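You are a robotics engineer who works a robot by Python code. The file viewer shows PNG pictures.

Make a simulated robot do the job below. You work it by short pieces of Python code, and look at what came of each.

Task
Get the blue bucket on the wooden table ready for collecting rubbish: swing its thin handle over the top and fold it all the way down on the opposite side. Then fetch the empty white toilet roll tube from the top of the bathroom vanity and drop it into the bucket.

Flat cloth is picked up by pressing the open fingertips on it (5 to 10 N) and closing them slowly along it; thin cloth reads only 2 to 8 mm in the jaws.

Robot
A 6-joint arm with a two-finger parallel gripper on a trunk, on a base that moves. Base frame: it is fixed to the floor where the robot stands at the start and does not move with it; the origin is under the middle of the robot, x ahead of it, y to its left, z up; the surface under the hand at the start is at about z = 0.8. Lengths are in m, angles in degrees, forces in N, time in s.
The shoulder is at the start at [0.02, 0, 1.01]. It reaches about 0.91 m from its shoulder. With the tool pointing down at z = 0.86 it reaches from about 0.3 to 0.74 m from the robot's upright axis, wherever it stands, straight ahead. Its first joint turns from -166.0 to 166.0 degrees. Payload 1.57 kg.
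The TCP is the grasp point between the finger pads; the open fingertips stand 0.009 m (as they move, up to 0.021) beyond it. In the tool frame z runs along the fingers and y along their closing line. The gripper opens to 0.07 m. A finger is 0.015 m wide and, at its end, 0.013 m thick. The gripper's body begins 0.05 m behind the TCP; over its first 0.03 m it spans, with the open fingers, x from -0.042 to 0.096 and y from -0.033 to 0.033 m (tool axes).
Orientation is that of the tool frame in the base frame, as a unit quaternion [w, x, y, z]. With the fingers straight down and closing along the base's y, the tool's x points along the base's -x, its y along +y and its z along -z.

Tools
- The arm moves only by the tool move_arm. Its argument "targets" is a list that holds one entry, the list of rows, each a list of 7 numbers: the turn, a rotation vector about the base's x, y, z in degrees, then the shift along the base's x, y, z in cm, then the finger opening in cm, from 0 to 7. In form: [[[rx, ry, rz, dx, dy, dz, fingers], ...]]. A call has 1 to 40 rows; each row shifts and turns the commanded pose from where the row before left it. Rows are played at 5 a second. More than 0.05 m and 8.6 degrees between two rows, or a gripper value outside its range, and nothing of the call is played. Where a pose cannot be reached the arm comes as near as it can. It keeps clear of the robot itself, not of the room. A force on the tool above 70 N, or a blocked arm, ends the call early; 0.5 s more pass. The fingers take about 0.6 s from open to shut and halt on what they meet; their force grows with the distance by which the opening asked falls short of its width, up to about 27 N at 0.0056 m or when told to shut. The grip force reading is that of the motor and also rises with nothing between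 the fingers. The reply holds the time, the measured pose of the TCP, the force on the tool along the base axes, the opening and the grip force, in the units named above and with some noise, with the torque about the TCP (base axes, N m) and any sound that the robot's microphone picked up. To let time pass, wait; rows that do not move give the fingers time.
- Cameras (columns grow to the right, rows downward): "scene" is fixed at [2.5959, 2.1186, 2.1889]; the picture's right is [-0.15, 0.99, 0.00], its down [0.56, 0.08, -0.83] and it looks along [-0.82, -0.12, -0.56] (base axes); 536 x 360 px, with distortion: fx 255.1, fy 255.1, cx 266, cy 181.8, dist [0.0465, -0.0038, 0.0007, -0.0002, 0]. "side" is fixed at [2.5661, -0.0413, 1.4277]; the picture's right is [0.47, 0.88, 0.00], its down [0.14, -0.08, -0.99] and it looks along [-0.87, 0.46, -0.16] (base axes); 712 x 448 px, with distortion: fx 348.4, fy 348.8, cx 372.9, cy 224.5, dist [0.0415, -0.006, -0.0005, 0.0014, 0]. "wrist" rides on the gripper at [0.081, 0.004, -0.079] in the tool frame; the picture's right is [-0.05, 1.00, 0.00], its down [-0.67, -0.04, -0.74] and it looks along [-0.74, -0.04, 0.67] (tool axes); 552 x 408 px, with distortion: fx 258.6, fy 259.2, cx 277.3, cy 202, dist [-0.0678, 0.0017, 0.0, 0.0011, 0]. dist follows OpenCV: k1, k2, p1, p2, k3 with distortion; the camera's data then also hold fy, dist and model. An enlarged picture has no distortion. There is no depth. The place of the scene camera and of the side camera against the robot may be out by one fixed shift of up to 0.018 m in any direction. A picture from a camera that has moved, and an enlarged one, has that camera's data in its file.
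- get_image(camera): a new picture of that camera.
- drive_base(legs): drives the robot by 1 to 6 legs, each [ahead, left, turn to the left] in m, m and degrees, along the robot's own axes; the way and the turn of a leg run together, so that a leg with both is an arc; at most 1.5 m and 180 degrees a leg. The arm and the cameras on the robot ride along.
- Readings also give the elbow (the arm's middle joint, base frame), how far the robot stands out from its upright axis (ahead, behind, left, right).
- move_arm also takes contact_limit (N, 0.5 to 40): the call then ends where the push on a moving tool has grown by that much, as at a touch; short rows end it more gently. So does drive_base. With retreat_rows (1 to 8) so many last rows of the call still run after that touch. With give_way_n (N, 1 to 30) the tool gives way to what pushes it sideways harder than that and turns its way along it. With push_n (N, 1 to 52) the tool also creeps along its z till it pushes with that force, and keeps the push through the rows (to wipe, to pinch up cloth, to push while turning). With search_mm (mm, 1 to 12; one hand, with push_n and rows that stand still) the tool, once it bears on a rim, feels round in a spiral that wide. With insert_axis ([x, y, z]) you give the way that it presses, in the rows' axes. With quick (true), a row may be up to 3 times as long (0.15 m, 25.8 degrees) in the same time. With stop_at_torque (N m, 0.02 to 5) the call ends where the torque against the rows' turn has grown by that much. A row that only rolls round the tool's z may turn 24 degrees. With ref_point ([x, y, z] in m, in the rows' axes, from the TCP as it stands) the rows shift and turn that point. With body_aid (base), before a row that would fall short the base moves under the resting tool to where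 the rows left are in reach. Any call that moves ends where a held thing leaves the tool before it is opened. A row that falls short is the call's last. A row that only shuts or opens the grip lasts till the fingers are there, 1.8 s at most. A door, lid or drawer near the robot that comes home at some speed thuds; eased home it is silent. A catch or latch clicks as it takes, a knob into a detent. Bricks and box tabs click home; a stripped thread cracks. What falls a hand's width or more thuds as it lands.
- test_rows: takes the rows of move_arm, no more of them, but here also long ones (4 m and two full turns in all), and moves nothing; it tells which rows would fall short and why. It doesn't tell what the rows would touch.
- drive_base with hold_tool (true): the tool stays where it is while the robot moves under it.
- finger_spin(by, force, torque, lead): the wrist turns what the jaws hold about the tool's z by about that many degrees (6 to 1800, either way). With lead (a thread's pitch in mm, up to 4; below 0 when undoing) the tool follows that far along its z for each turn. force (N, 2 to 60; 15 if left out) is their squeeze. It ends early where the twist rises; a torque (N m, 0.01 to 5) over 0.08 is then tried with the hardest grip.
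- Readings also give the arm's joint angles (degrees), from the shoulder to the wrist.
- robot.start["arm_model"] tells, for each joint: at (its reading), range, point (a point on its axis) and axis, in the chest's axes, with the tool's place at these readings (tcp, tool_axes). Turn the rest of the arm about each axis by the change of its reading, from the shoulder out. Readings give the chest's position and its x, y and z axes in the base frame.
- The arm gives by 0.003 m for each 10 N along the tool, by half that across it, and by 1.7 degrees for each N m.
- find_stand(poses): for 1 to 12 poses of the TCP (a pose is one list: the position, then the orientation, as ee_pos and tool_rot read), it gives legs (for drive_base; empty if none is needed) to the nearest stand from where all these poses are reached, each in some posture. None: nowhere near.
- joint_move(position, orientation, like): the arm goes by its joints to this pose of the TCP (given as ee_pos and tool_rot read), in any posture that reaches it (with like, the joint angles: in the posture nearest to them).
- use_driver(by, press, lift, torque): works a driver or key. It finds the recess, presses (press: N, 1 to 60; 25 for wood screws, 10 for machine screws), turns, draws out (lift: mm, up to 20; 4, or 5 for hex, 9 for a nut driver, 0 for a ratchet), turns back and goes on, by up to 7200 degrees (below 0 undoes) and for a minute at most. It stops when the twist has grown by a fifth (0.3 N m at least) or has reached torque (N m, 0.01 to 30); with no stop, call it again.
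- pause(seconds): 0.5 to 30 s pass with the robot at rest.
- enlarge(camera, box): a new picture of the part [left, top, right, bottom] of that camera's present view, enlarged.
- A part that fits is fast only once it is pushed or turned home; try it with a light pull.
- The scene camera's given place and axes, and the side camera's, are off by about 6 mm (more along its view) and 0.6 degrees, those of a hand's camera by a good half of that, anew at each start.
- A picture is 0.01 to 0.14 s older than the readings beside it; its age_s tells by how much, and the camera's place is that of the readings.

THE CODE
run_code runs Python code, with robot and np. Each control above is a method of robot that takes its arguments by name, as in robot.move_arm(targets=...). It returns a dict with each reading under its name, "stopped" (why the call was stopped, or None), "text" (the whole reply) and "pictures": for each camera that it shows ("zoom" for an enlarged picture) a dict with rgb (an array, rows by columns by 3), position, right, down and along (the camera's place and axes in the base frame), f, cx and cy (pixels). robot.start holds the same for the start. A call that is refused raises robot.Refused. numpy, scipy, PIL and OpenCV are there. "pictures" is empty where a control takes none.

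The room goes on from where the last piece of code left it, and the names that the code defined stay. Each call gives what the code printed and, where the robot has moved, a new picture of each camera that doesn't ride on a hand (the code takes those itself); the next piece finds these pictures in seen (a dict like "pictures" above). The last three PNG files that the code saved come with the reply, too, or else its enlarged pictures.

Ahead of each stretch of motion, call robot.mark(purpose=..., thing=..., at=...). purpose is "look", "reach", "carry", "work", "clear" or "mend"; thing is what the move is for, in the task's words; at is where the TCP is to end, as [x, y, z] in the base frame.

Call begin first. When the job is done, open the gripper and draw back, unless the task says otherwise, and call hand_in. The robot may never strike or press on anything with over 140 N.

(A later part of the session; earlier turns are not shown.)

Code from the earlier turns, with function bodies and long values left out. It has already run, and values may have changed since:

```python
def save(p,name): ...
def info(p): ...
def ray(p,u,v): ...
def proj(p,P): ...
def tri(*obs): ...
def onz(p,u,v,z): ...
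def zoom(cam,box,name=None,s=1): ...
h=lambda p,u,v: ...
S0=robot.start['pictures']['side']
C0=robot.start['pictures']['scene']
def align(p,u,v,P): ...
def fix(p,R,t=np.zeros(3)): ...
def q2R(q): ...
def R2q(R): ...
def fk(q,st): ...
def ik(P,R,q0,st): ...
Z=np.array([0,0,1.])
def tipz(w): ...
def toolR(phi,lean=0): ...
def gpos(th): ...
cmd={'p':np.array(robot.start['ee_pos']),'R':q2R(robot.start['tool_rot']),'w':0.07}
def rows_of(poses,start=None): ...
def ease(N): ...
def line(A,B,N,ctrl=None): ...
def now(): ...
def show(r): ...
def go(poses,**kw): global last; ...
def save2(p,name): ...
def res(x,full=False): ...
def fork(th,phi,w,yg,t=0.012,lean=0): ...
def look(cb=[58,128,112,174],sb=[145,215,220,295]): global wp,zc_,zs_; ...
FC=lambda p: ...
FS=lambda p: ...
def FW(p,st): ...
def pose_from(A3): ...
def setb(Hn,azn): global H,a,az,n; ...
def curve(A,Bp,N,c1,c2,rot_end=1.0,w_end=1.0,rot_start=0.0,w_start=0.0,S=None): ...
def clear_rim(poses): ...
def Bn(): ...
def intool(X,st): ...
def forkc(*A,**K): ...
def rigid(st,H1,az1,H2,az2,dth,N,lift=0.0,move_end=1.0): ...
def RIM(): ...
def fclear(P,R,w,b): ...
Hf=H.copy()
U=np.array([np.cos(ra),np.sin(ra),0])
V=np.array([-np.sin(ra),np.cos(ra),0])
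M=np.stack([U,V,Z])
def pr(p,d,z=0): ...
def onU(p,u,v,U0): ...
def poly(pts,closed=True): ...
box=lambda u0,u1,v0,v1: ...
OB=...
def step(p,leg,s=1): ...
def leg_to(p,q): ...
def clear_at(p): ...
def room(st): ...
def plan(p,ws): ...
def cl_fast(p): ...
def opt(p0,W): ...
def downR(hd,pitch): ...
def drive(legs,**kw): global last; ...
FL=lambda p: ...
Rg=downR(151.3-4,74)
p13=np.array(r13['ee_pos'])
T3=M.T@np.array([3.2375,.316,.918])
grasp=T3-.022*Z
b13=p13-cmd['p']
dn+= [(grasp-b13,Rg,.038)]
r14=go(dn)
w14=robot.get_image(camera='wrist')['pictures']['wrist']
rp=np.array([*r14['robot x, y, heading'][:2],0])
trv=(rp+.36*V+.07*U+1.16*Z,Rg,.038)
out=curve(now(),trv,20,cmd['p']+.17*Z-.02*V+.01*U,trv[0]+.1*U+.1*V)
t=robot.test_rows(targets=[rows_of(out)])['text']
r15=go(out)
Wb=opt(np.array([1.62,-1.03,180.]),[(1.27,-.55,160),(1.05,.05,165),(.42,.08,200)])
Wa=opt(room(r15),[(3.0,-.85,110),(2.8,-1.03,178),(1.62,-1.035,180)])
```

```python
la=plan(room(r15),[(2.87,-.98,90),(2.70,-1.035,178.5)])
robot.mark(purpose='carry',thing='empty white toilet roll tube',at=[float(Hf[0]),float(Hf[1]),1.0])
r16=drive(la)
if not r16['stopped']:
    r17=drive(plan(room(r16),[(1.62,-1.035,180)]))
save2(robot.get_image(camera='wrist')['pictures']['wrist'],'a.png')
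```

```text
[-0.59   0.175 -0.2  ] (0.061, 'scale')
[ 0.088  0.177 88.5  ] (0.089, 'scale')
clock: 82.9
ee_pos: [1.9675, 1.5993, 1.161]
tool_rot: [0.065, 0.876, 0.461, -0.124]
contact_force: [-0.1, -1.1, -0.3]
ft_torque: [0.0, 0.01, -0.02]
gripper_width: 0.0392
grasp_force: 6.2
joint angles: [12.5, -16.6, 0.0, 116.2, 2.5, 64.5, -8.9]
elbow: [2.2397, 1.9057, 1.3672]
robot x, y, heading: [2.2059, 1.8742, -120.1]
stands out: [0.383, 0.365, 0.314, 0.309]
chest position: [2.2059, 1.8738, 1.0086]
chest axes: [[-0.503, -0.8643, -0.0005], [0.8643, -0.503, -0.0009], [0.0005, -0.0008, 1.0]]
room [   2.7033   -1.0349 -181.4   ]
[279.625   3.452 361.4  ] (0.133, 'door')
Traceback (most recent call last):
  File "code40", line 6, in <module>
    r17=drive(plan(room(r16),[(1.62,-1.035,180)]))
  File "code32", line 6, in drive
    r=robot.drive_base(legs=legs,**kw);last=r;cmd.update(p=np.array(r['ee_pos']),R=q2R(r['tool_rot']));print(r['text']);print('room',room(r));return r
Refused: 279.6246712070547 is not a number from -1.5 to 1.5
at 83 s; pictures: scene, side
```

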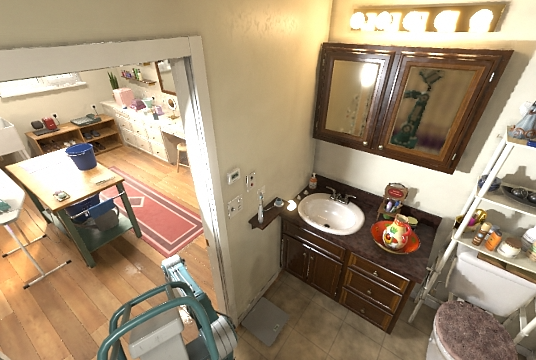

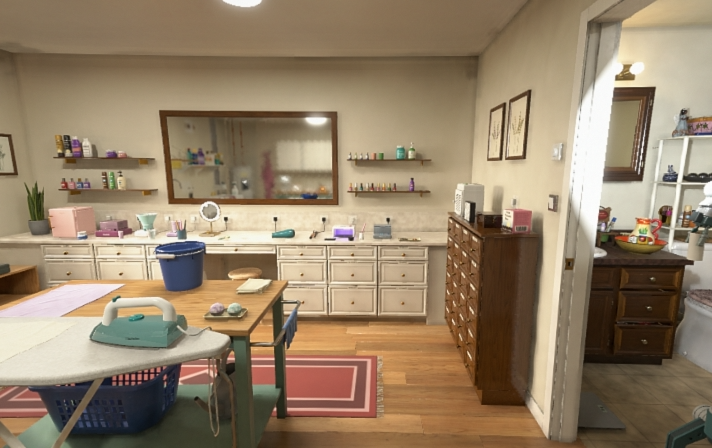

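```python
def room(st):
    x,y,hd=st['robot x, y, heading'];return np.array([*(M@[x,y,0])[:2],(hd-61.3)%360])
robot.mark(purpose='carry',thing='empty white toilet roll tube',at=[float(Hf[0]),float(Hf[1]),1.0])
r17=drive(plan(room(r16),[(1.58,-1.035,180),(1.28,-.68,184)]))
if not r17['stopped'] and np.linalg.norm(room(r17)[:2]-[1.28,-.68])<.07:
    r18=drive(plan(room(r17),[(1.22,.04,184),(.38,.09,205)]))
save2(robot.get_image(camera='wrist')['pictures']['wrist'],'a.png')
```

```text
[1.123 0.014 1.4  ] (0.103, 'wallL')
[ 0.287 -0.365  4.   ] (0.132, 'bar')
clock: 91.2
ee_pos: [0.9922, 0.5298, 1.1631]
tool_rot: [0.071, 0.857, 0.496, -0.123]
contact_force: [0.5, 0.3, 0.6]
ft_torque: [-0.01, 0.02, 0.03]
gripper_width: 0.0392
grasp_force: 6.2
joint angles: [13.9, -15.7, 0.0, 115.6, 3.3, 64.4, -10.5]
elbow: [1.2351, 0.8499, 1.3714]
robot x, y, heading: [1.2083, 0.8229, -115.7]
stands out: [0.381, 0.366, 0.315, 0.319]
chest position: [1.2154, 0.8231, 1.0095]
chest axes: [[-0.4309, -0.9024, 0.0041], [0.9024, -0.4309, -0.0073], [0.0084, 0.0006, 1.0]]
room [  1.3021  -0.6647 183.    ]
[ 0.039 -0.708  1.   ] (0.106, 'dresser')
[ 0.805 -0.26  21.   ] (0.152, 'dresser')
clock: 99.3
ee_pos: [0.0184, 0.0151, 1.1647]
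tool_rot: [0.094, 0.739, 0.659, -0.106]
contact_force: [-0.9, 0.2, 0.5]
ft_torque: [-0.01, 0.0, 0.01]
gripper_width: 0.0392
grasp_force: 6.4
joint angles: [11.1, -16.2, 0.0, 116.1, 1.7, 64.1, -7.3]
elbow: [0.1156, 0.4094, 1.3727]
robot x, y, heading: [0.1025, 0.3693, -92.4]
stands out: [0.381, 0.372, 0.333, 0.319]
chest position: [0.0959, 0.3723, 1.0119]
chest axes: [[-0.0395, -0.9992, 0.0044], [0.9992, -0.0394, 0.006], [-0.0058, 0.0047, 1.0]]
room [  0.3732   0.0874 206.3   ]
at 99 s; pictures: scene, side, a.png
```

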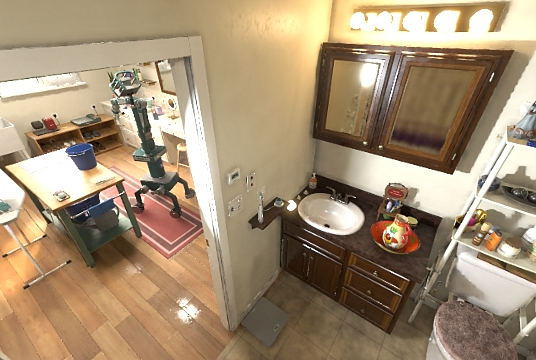

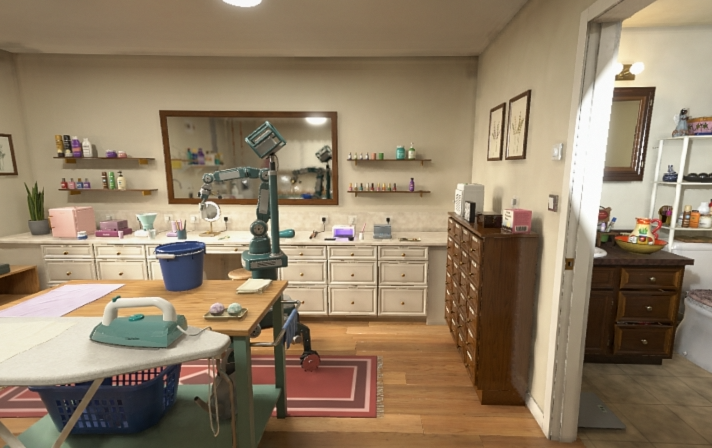

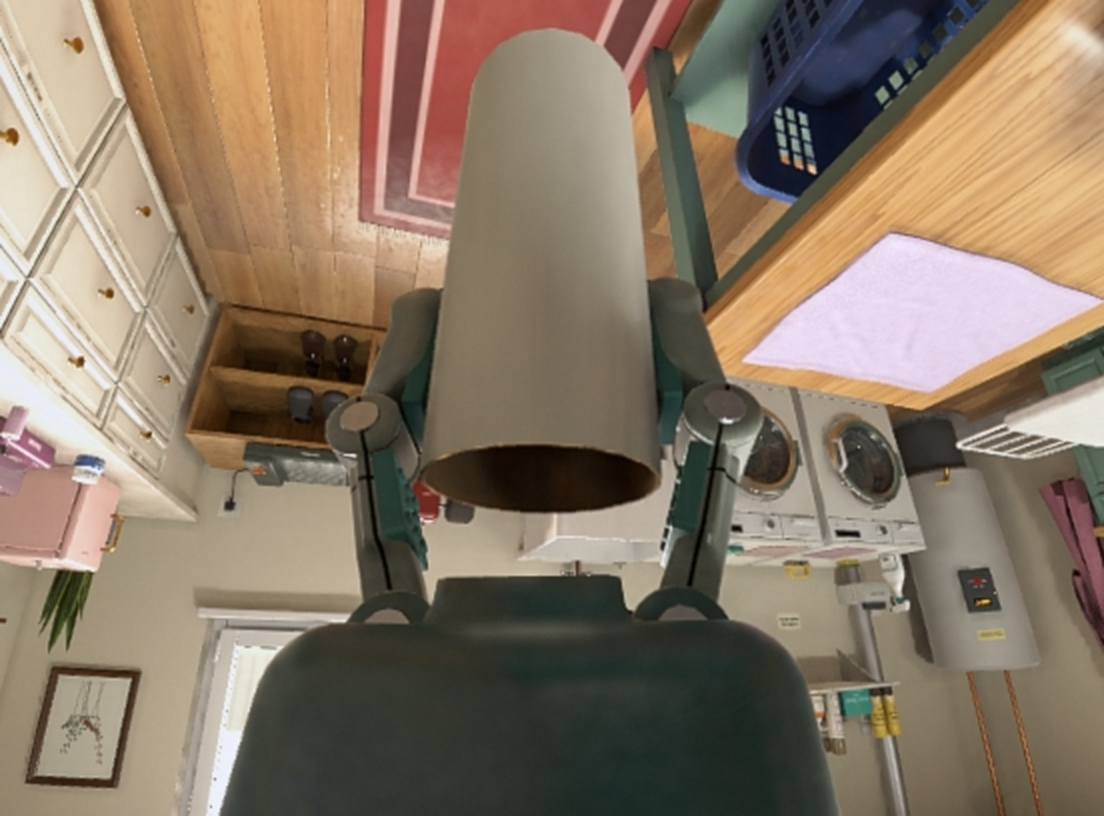

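```python
u,v=proj(FS(S0),cmd['p'])[0];q1=zoom('side',[int(u-25),int(v-18),int(u+25),int(v+18)],'a.png',2);print(proj(FS(q1),cmd['p']+[[0,0,.022],[0,0,-.078]])*2+.5)
u,v=proj(FC(C0),cmd['p'])[0];q2=zoom('scene',[int(u-18),int(v-12),int(u+18),int(v+12)],'b.png',2);print(proj(FC(q2),cmd['p']+[[0,0,.022],[0,0,-.078]])*2+.5)
dv=np.array([np.cos(np.radians(-49)),np.sin(np.radians(-49)),0])
drop=(np.r_[Hf[:2],.99]+.02*dv,downR(-49,74),.038)
toB=curve(now(),drop,24,cmd['p']+[.25,-.07,0],drop[0]+[.01,0,.24],rot_end=.8)
print(np.linalg.norm(np.array(rows_of(toB))[:,3:6],axis=1).max())
print([(round(float(np.linalg.norm((P-Hf)[:2])),3),round(float(P[2]-.08),3)) for P,R,w in toB])
print(robot.test_rows(targets=[rows_of(toB)])['text'])
```

```text
[[706.9535 366.8813]
 [737.3468 743.3592]]
[[532.0387 313.3742]
 [617.8083 562.1151]]
4.224847897682634
[(0.508, 1.085), (0.496, 1.085), (0.478, 1.085), (0.454, 1.086), (0.424, 1.087), (0.39, 1.088), (0.352, 1.09), (0.311, 1.091), (0.27, 1.093), (0.227, 1.093), (0.186, 1.091), (0.147, 1.087), (0.111, 1.081), (0.079, 1.071), (0.052, 1.058), (0.03, 1.042), (0.015, 1.023), (0.01, 1.002), (0.014, 0.98), (0.018, 0.958), (0.02, 0.939), (0.02, 0.924), (0.02, 0.914), (0.02, 0.91)]
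every row is in reach
at 99 s; pictures: scene, side, a.png, b.png
```

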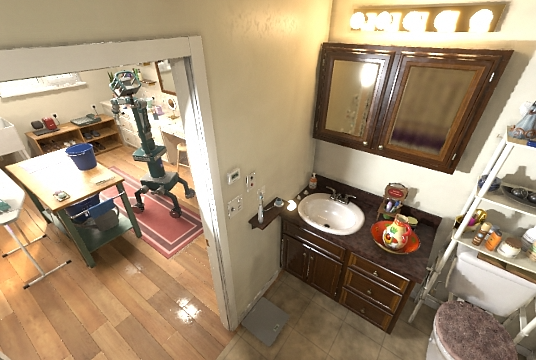

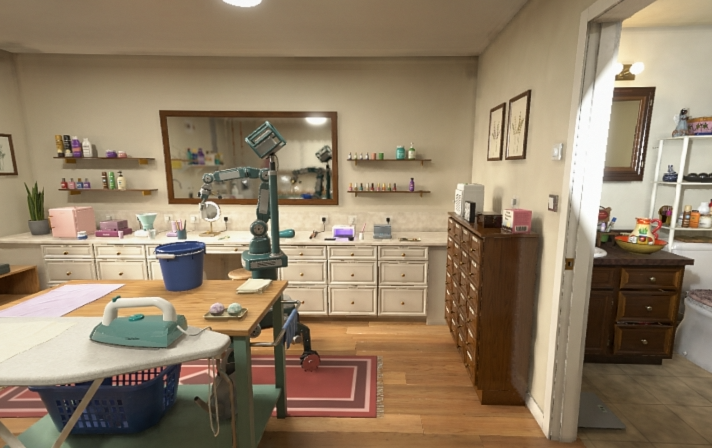

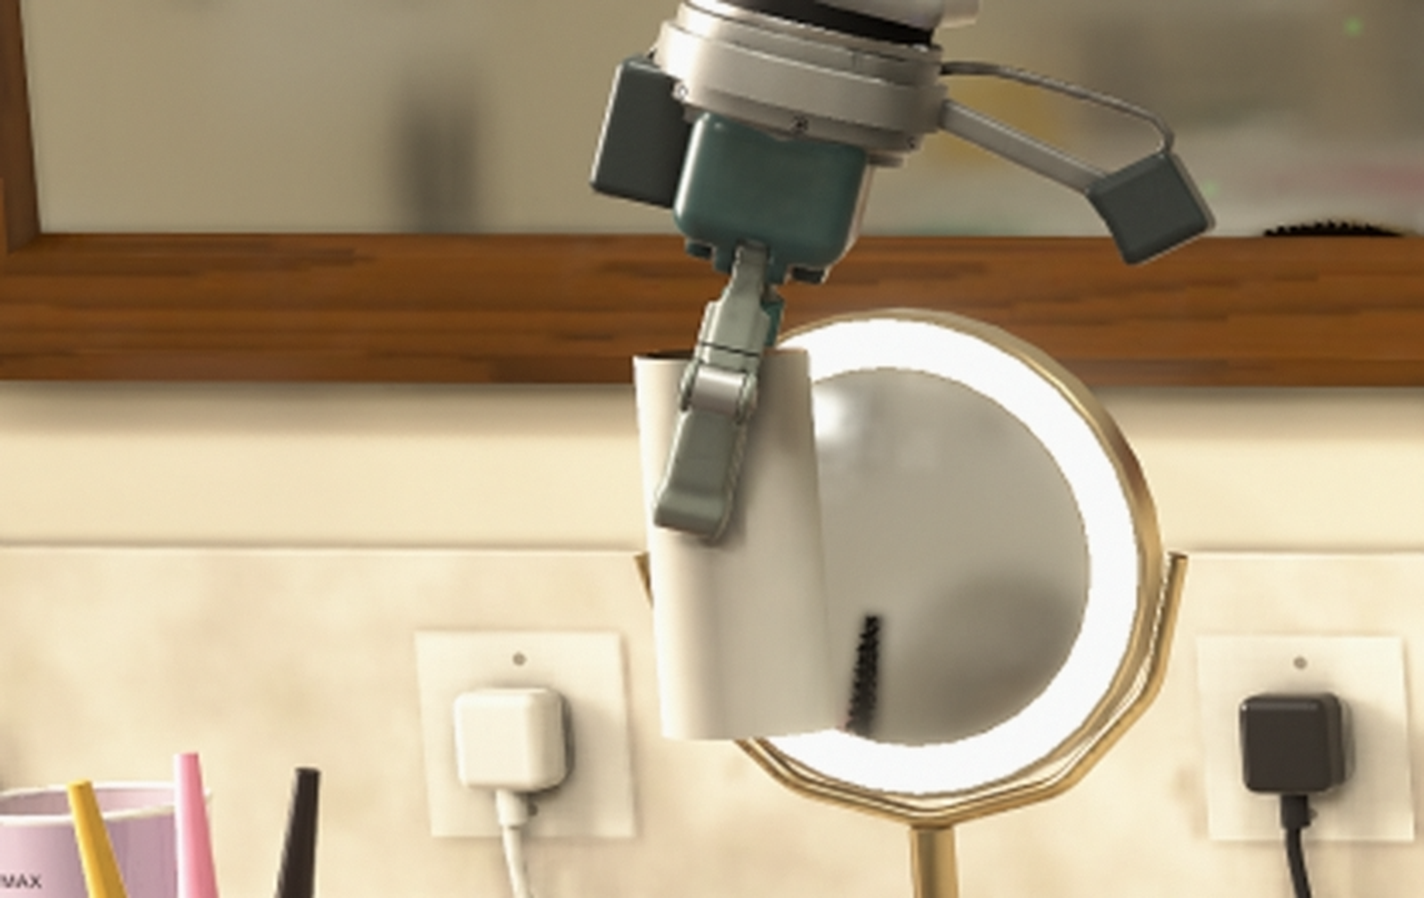

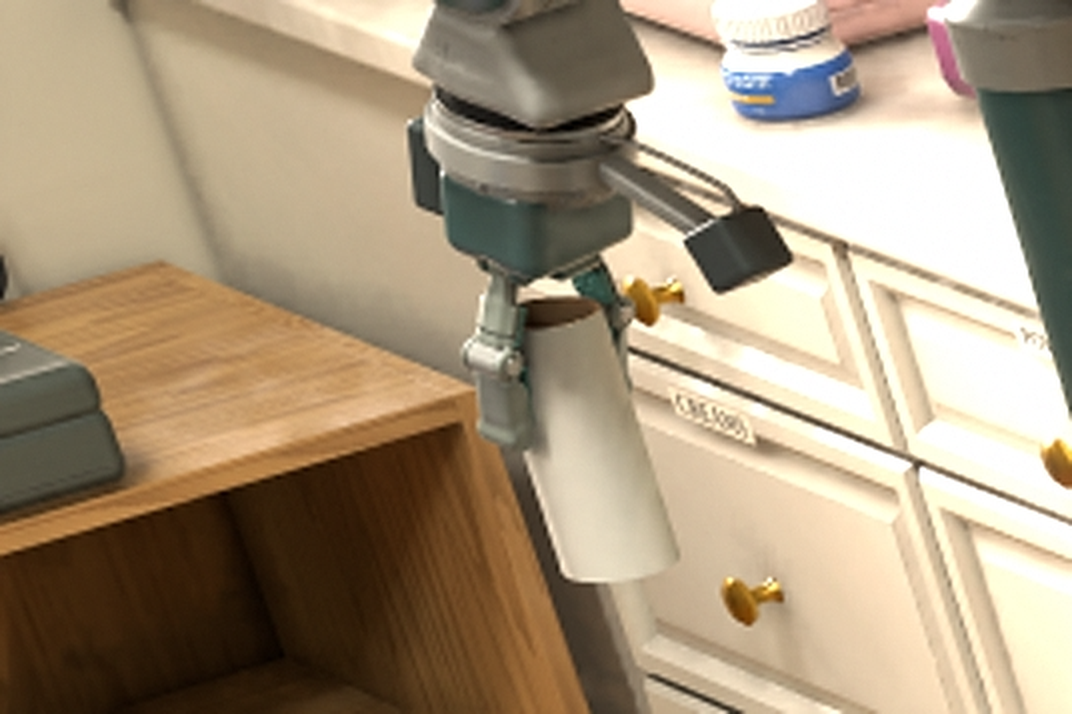

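```python
robot.mark(purpose='carry',thing='empty white toilet roll tube',at=[float(x) for x in drop[0]])
r19=go(toB);look([54,126,108,174],[145,215,220,295])
```

```text
clock: 105.1
ee_pos: [0.5298, -0.128, 0.9862]
tool_rot: [0.127, 0.41, 0.901, -0.057]
contact_force: [-0.4, -0.5, -0.3]
ft_torque: [0.02, 0.01, 0.02]
gripper_width: 0.0392
grasp_force: 6.1
joint angles: [-44.6, 37.7, 0.0, 76.0, -0.5, 50.6, 1.6]
elbow: [0.2714, 0.1635, 1.2735]
joints allow a turn about the tool's z of: [170.0, -170.0]
robot x, y, heading: [0.1025, 0.3692, -92.4]
stands out: [0.51, 0.371, 0.482, 0.318]
chest position: [0.0985, 0.3714, 1.013]
chest axes: [[-0.0395, -0.9992, 0.0037], [0.9992, -0.0395, 0.0038], [-0.0037, 0.0038, 1.0]]
at 105 s; pictures: scene, side, a.png, b.png, c.png
```

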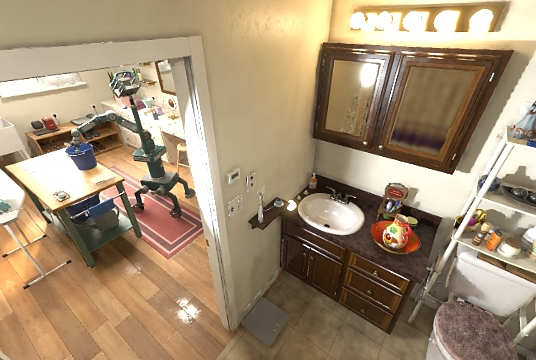

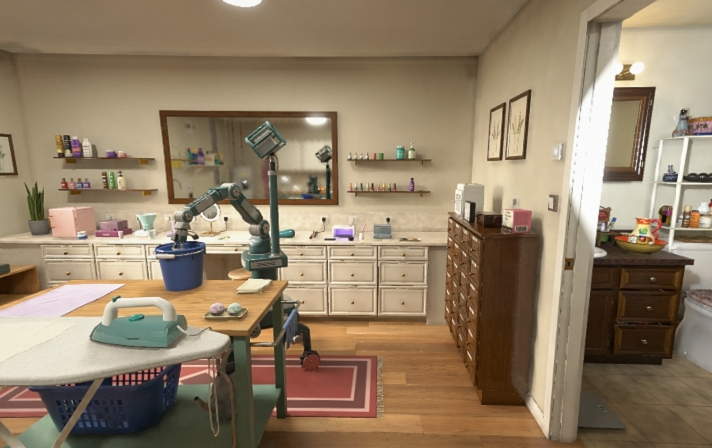

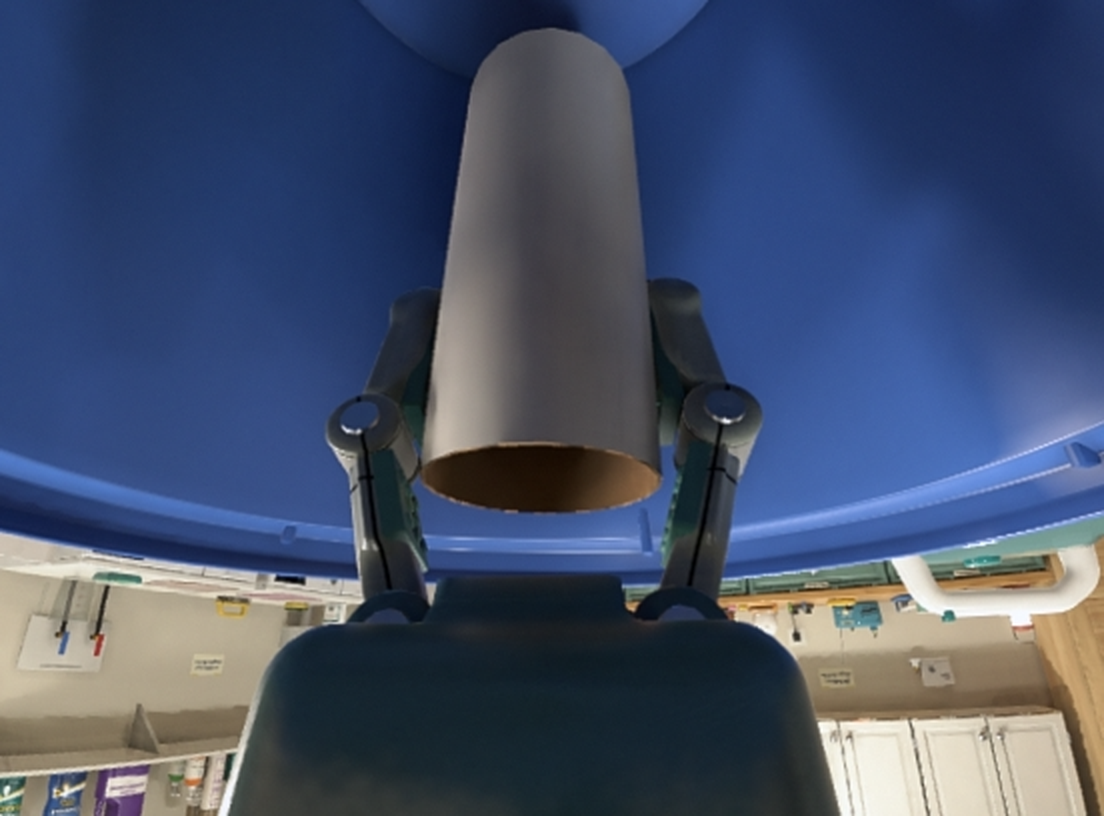

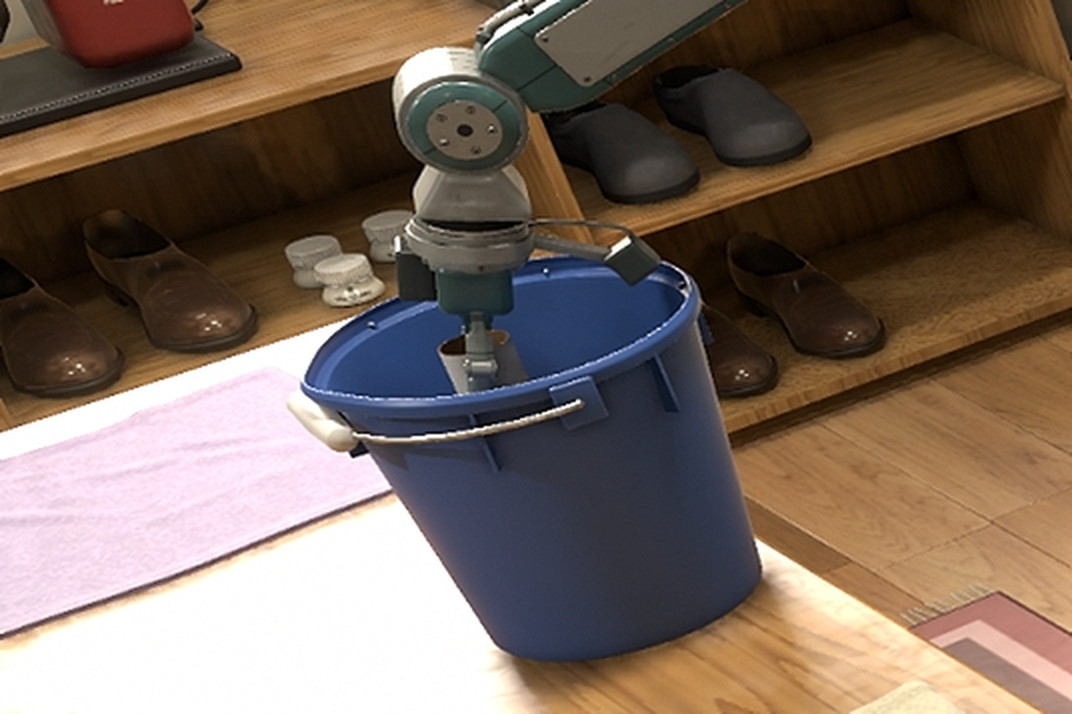

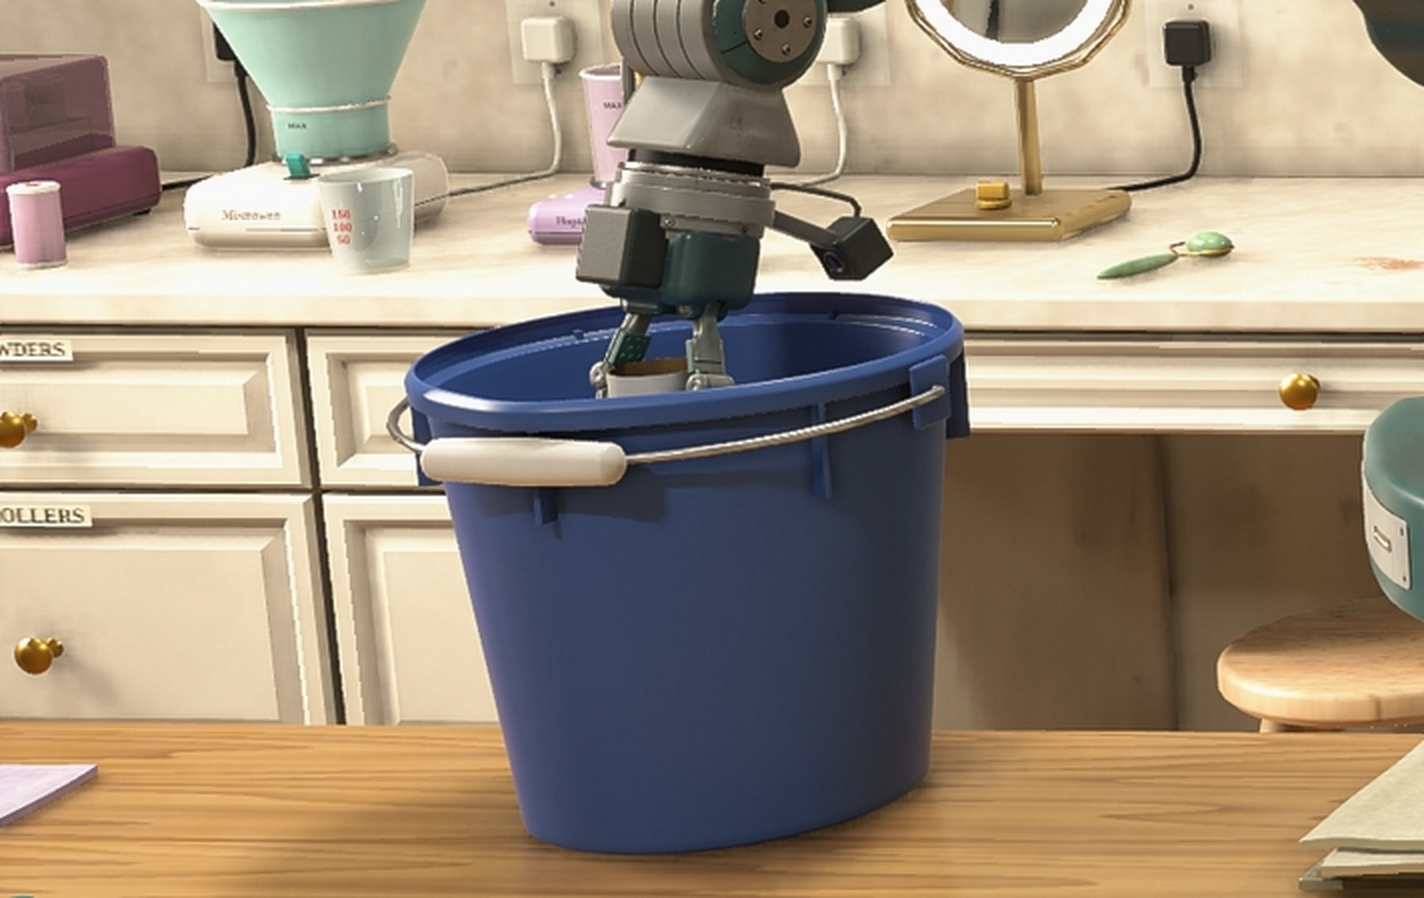

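```python
fin=(np.r_[Hf[:2],1.21]-.03*dv,downR(-49,101),.07)
A_=(cmd['p'],cmd['R'],.07)
seq=[A_]+curve(A_,fin,12,cmd['p']+.1*Z,fin[0]-.06*Z+.03*dv,rot_start=.15)
t=robot.test_rows(targets=[rows_of(seq)])['text'];print(t)
robot.mark(purpose='clear',thing='empty white toilet roll tube',at=[float(x) for x in fin[0]])
r20=go(seq);look([50,130,104,176],[138,220,213,298])
```

```text
would fall short: row 11, 12 (row 11: joint 5 at its end (1 is at the shoulder); short by 0.009 m and 2.0 degrees; no clear posture reaches the last pose from here; it does with the base 0.071 m ahead and 0.071 to the left; it does with the tool turned by [-2.0, -30.0, -4.0] degrees about the base axes; with body_aid the robot looks for a place from which the rows are in reach)
clock: 108.8
ee_pos: [0.5019, -0.0948, 1.1836]
tool_rot: [-0.053, 0.413, 0.909, 0.024]
contact_force: [-0.4, -0.2, -0.2]
ft_torque: [-0.06, 0.0, 0.02]
gripper_width: 0.0697
grasp_force: 0.0
joint angles: [-44.4, 50.0, 0.0, 20.8, 0.1, 116.1, 1.2]
elbow: [0.2997, 0.1254, 1.2141]
out of reach, approached as far as the arm can: row 11 (row 11: joint 5 at its end (1 is at the shoulder); short by 0.009 m and 2.0 degrees)
joints allow a turn about the tool's z of: [170.0, -170.0]
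robot x, y, heading: [0.1025, 0.3692, -92.4]
stands out: [0.521, 0.371, 0.491, 0.318]
chest position: [0.0986, 0.3713, 1.013]
chest axes: [[-0.0395, -0.9992, 0.0036], [0.9992, -0.0395, 0.0037], [-0.0036, 0.0037, 1.0]]
heard: thud
at 109 s; pictures: scene, side, a.png, b.png, c.png
```

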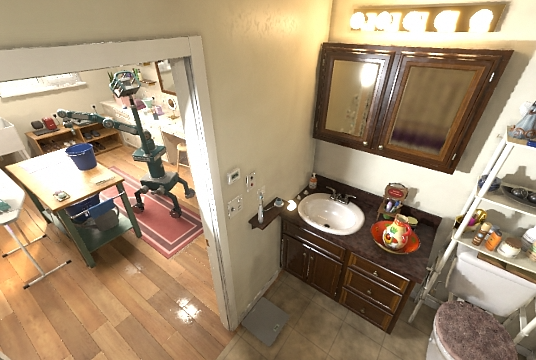

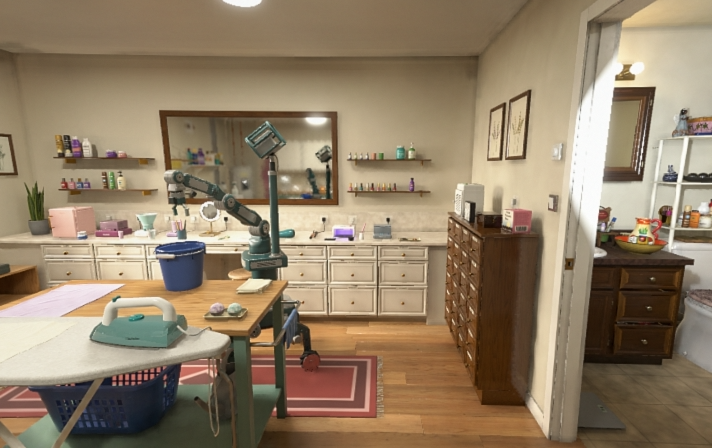

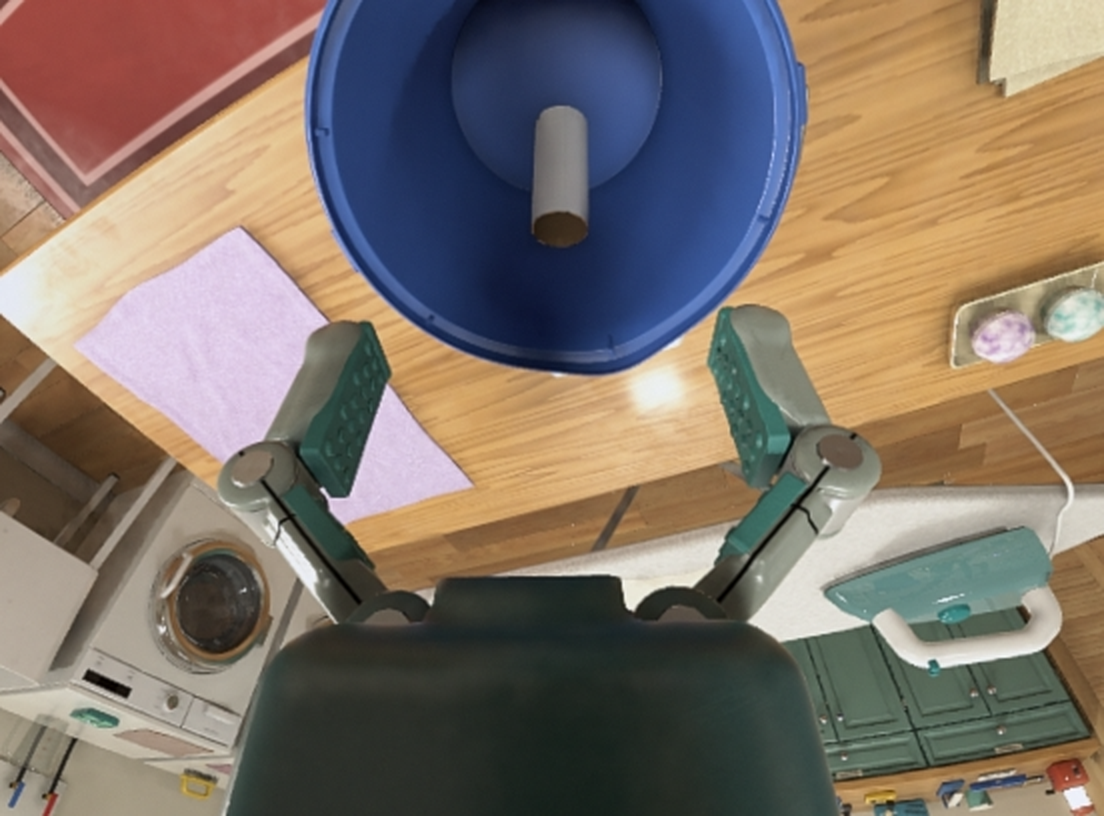

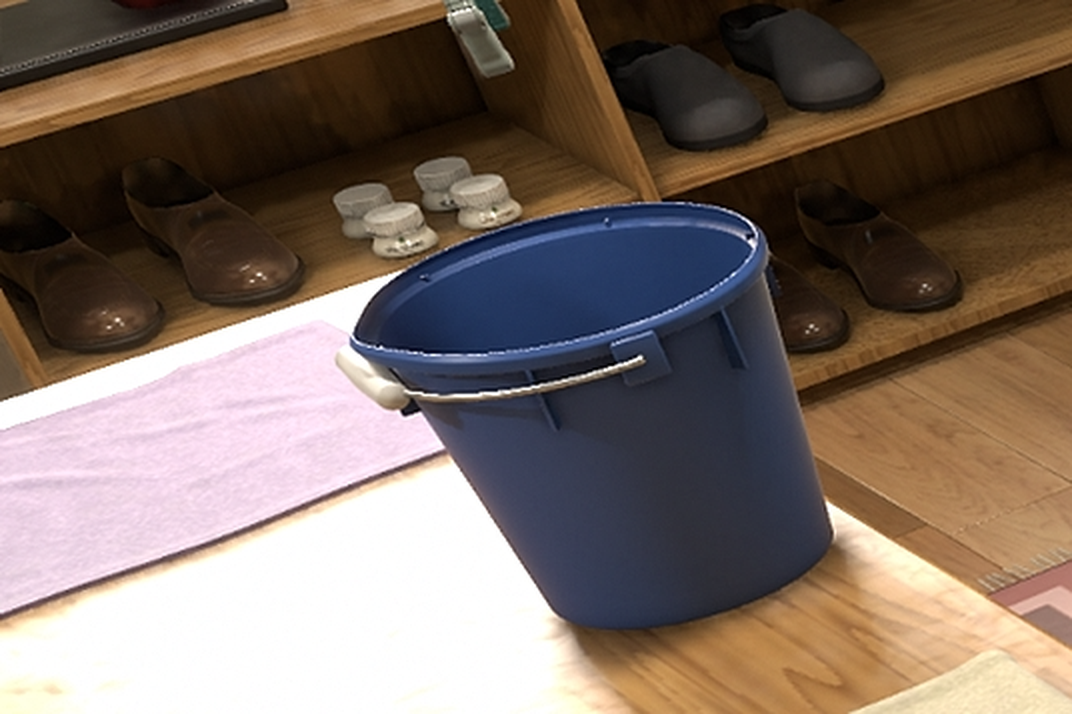

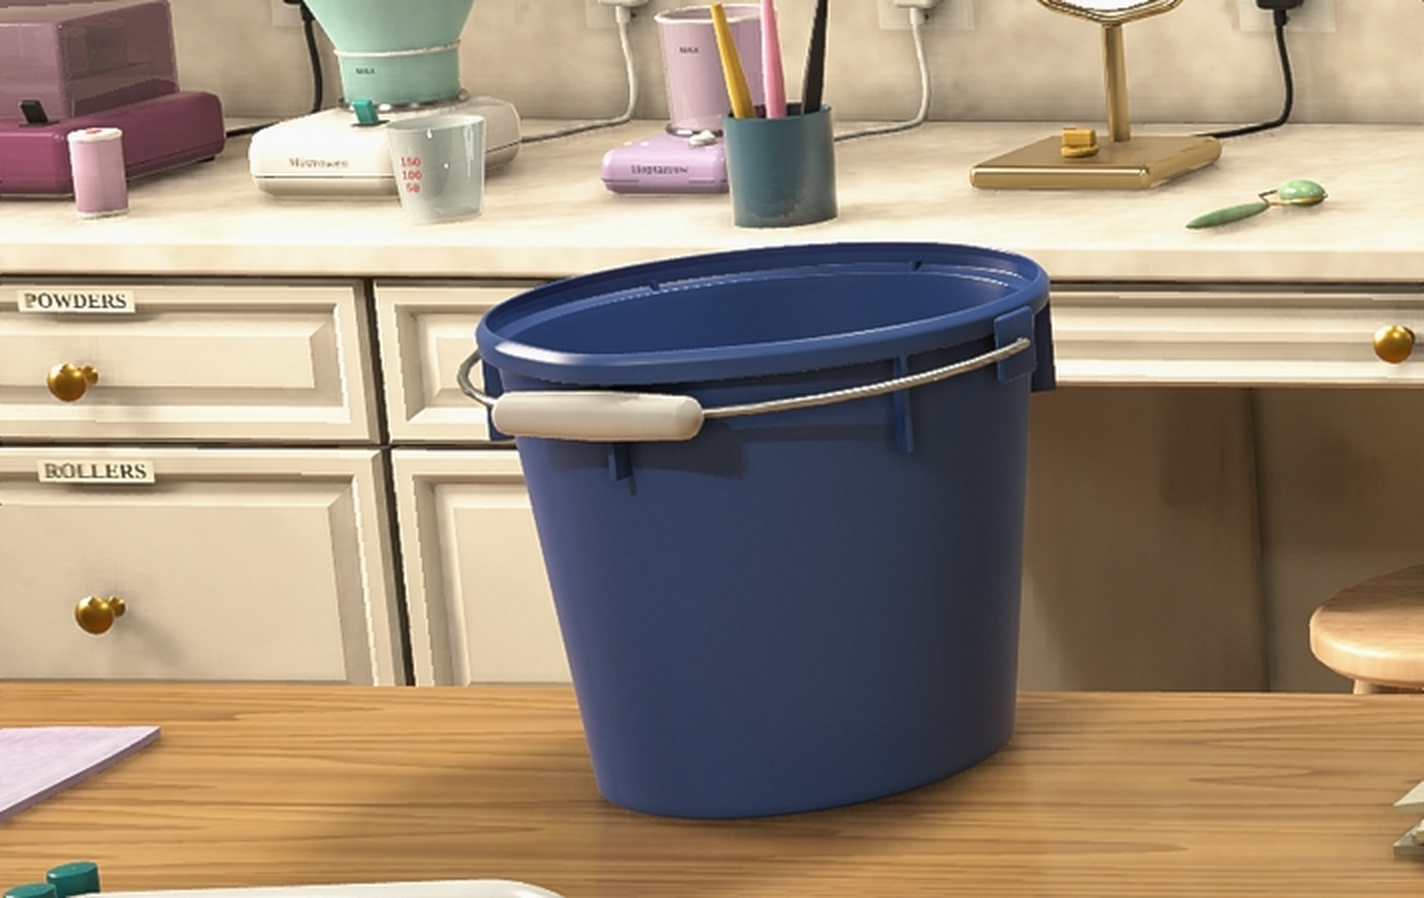

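```python
for nm,c in zip('ab',('scene','side')):
    g=lambda p:p['rgb'].mean(2).astype(np.uint8)
    p,q=robot.start['pictures'][c],robot.get_image(camera=c)['pictures'][c]
    save2({'rgb':np.stack([g(p),g(q),g(q)],2)},nm+'.png')
```

```text
at 109 s; pictures: a.png, b.png
```

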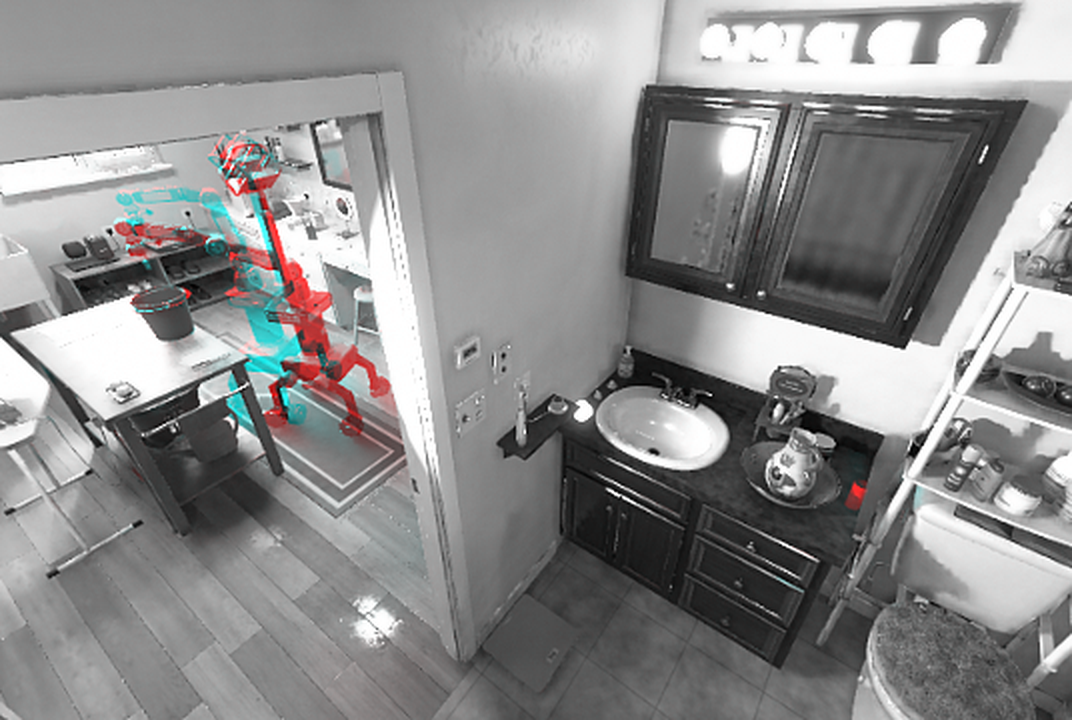

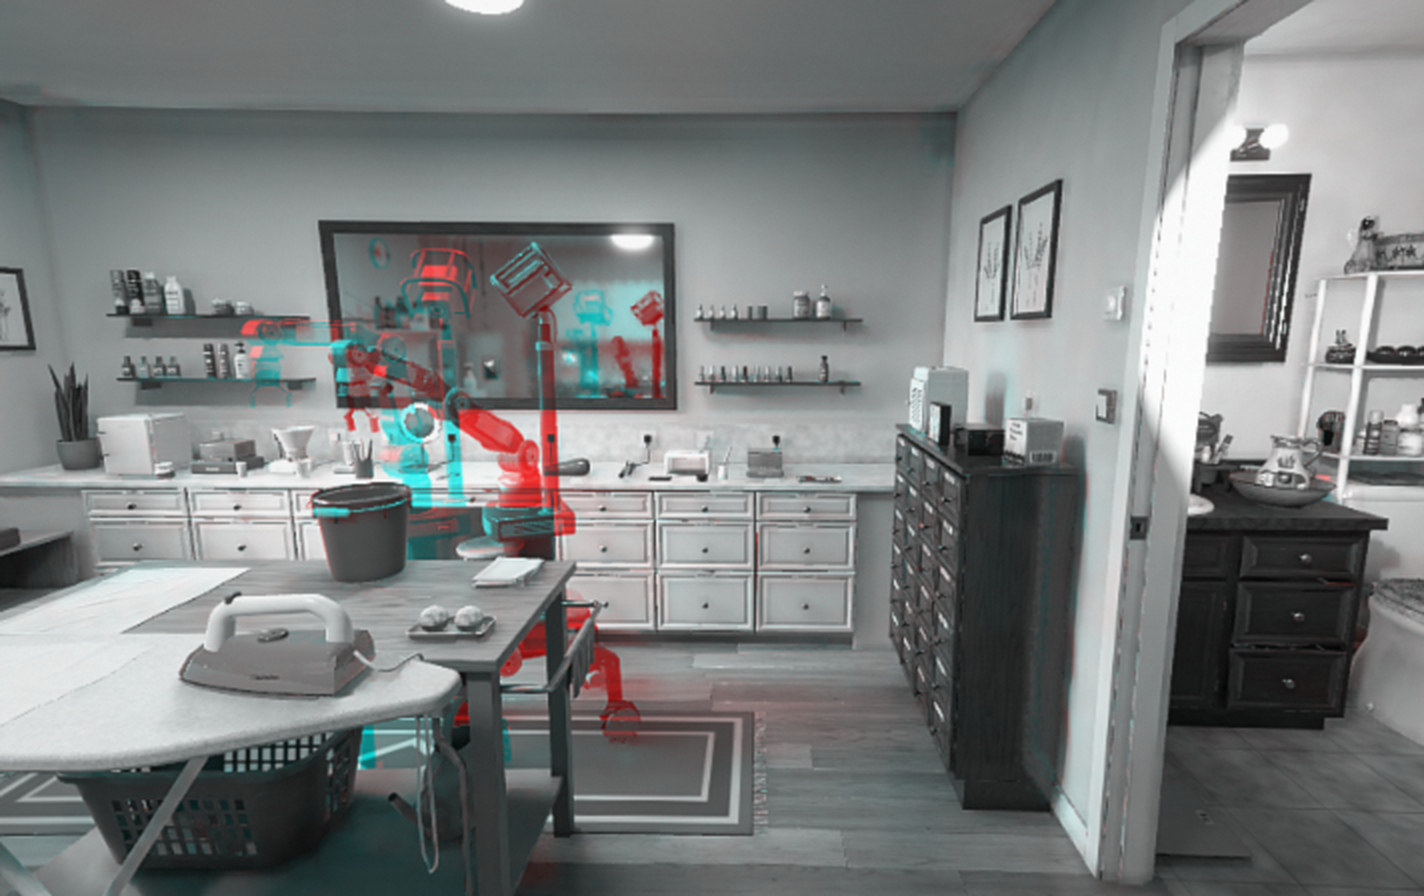

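Request:
hand_in()

```text
Handed in.
```

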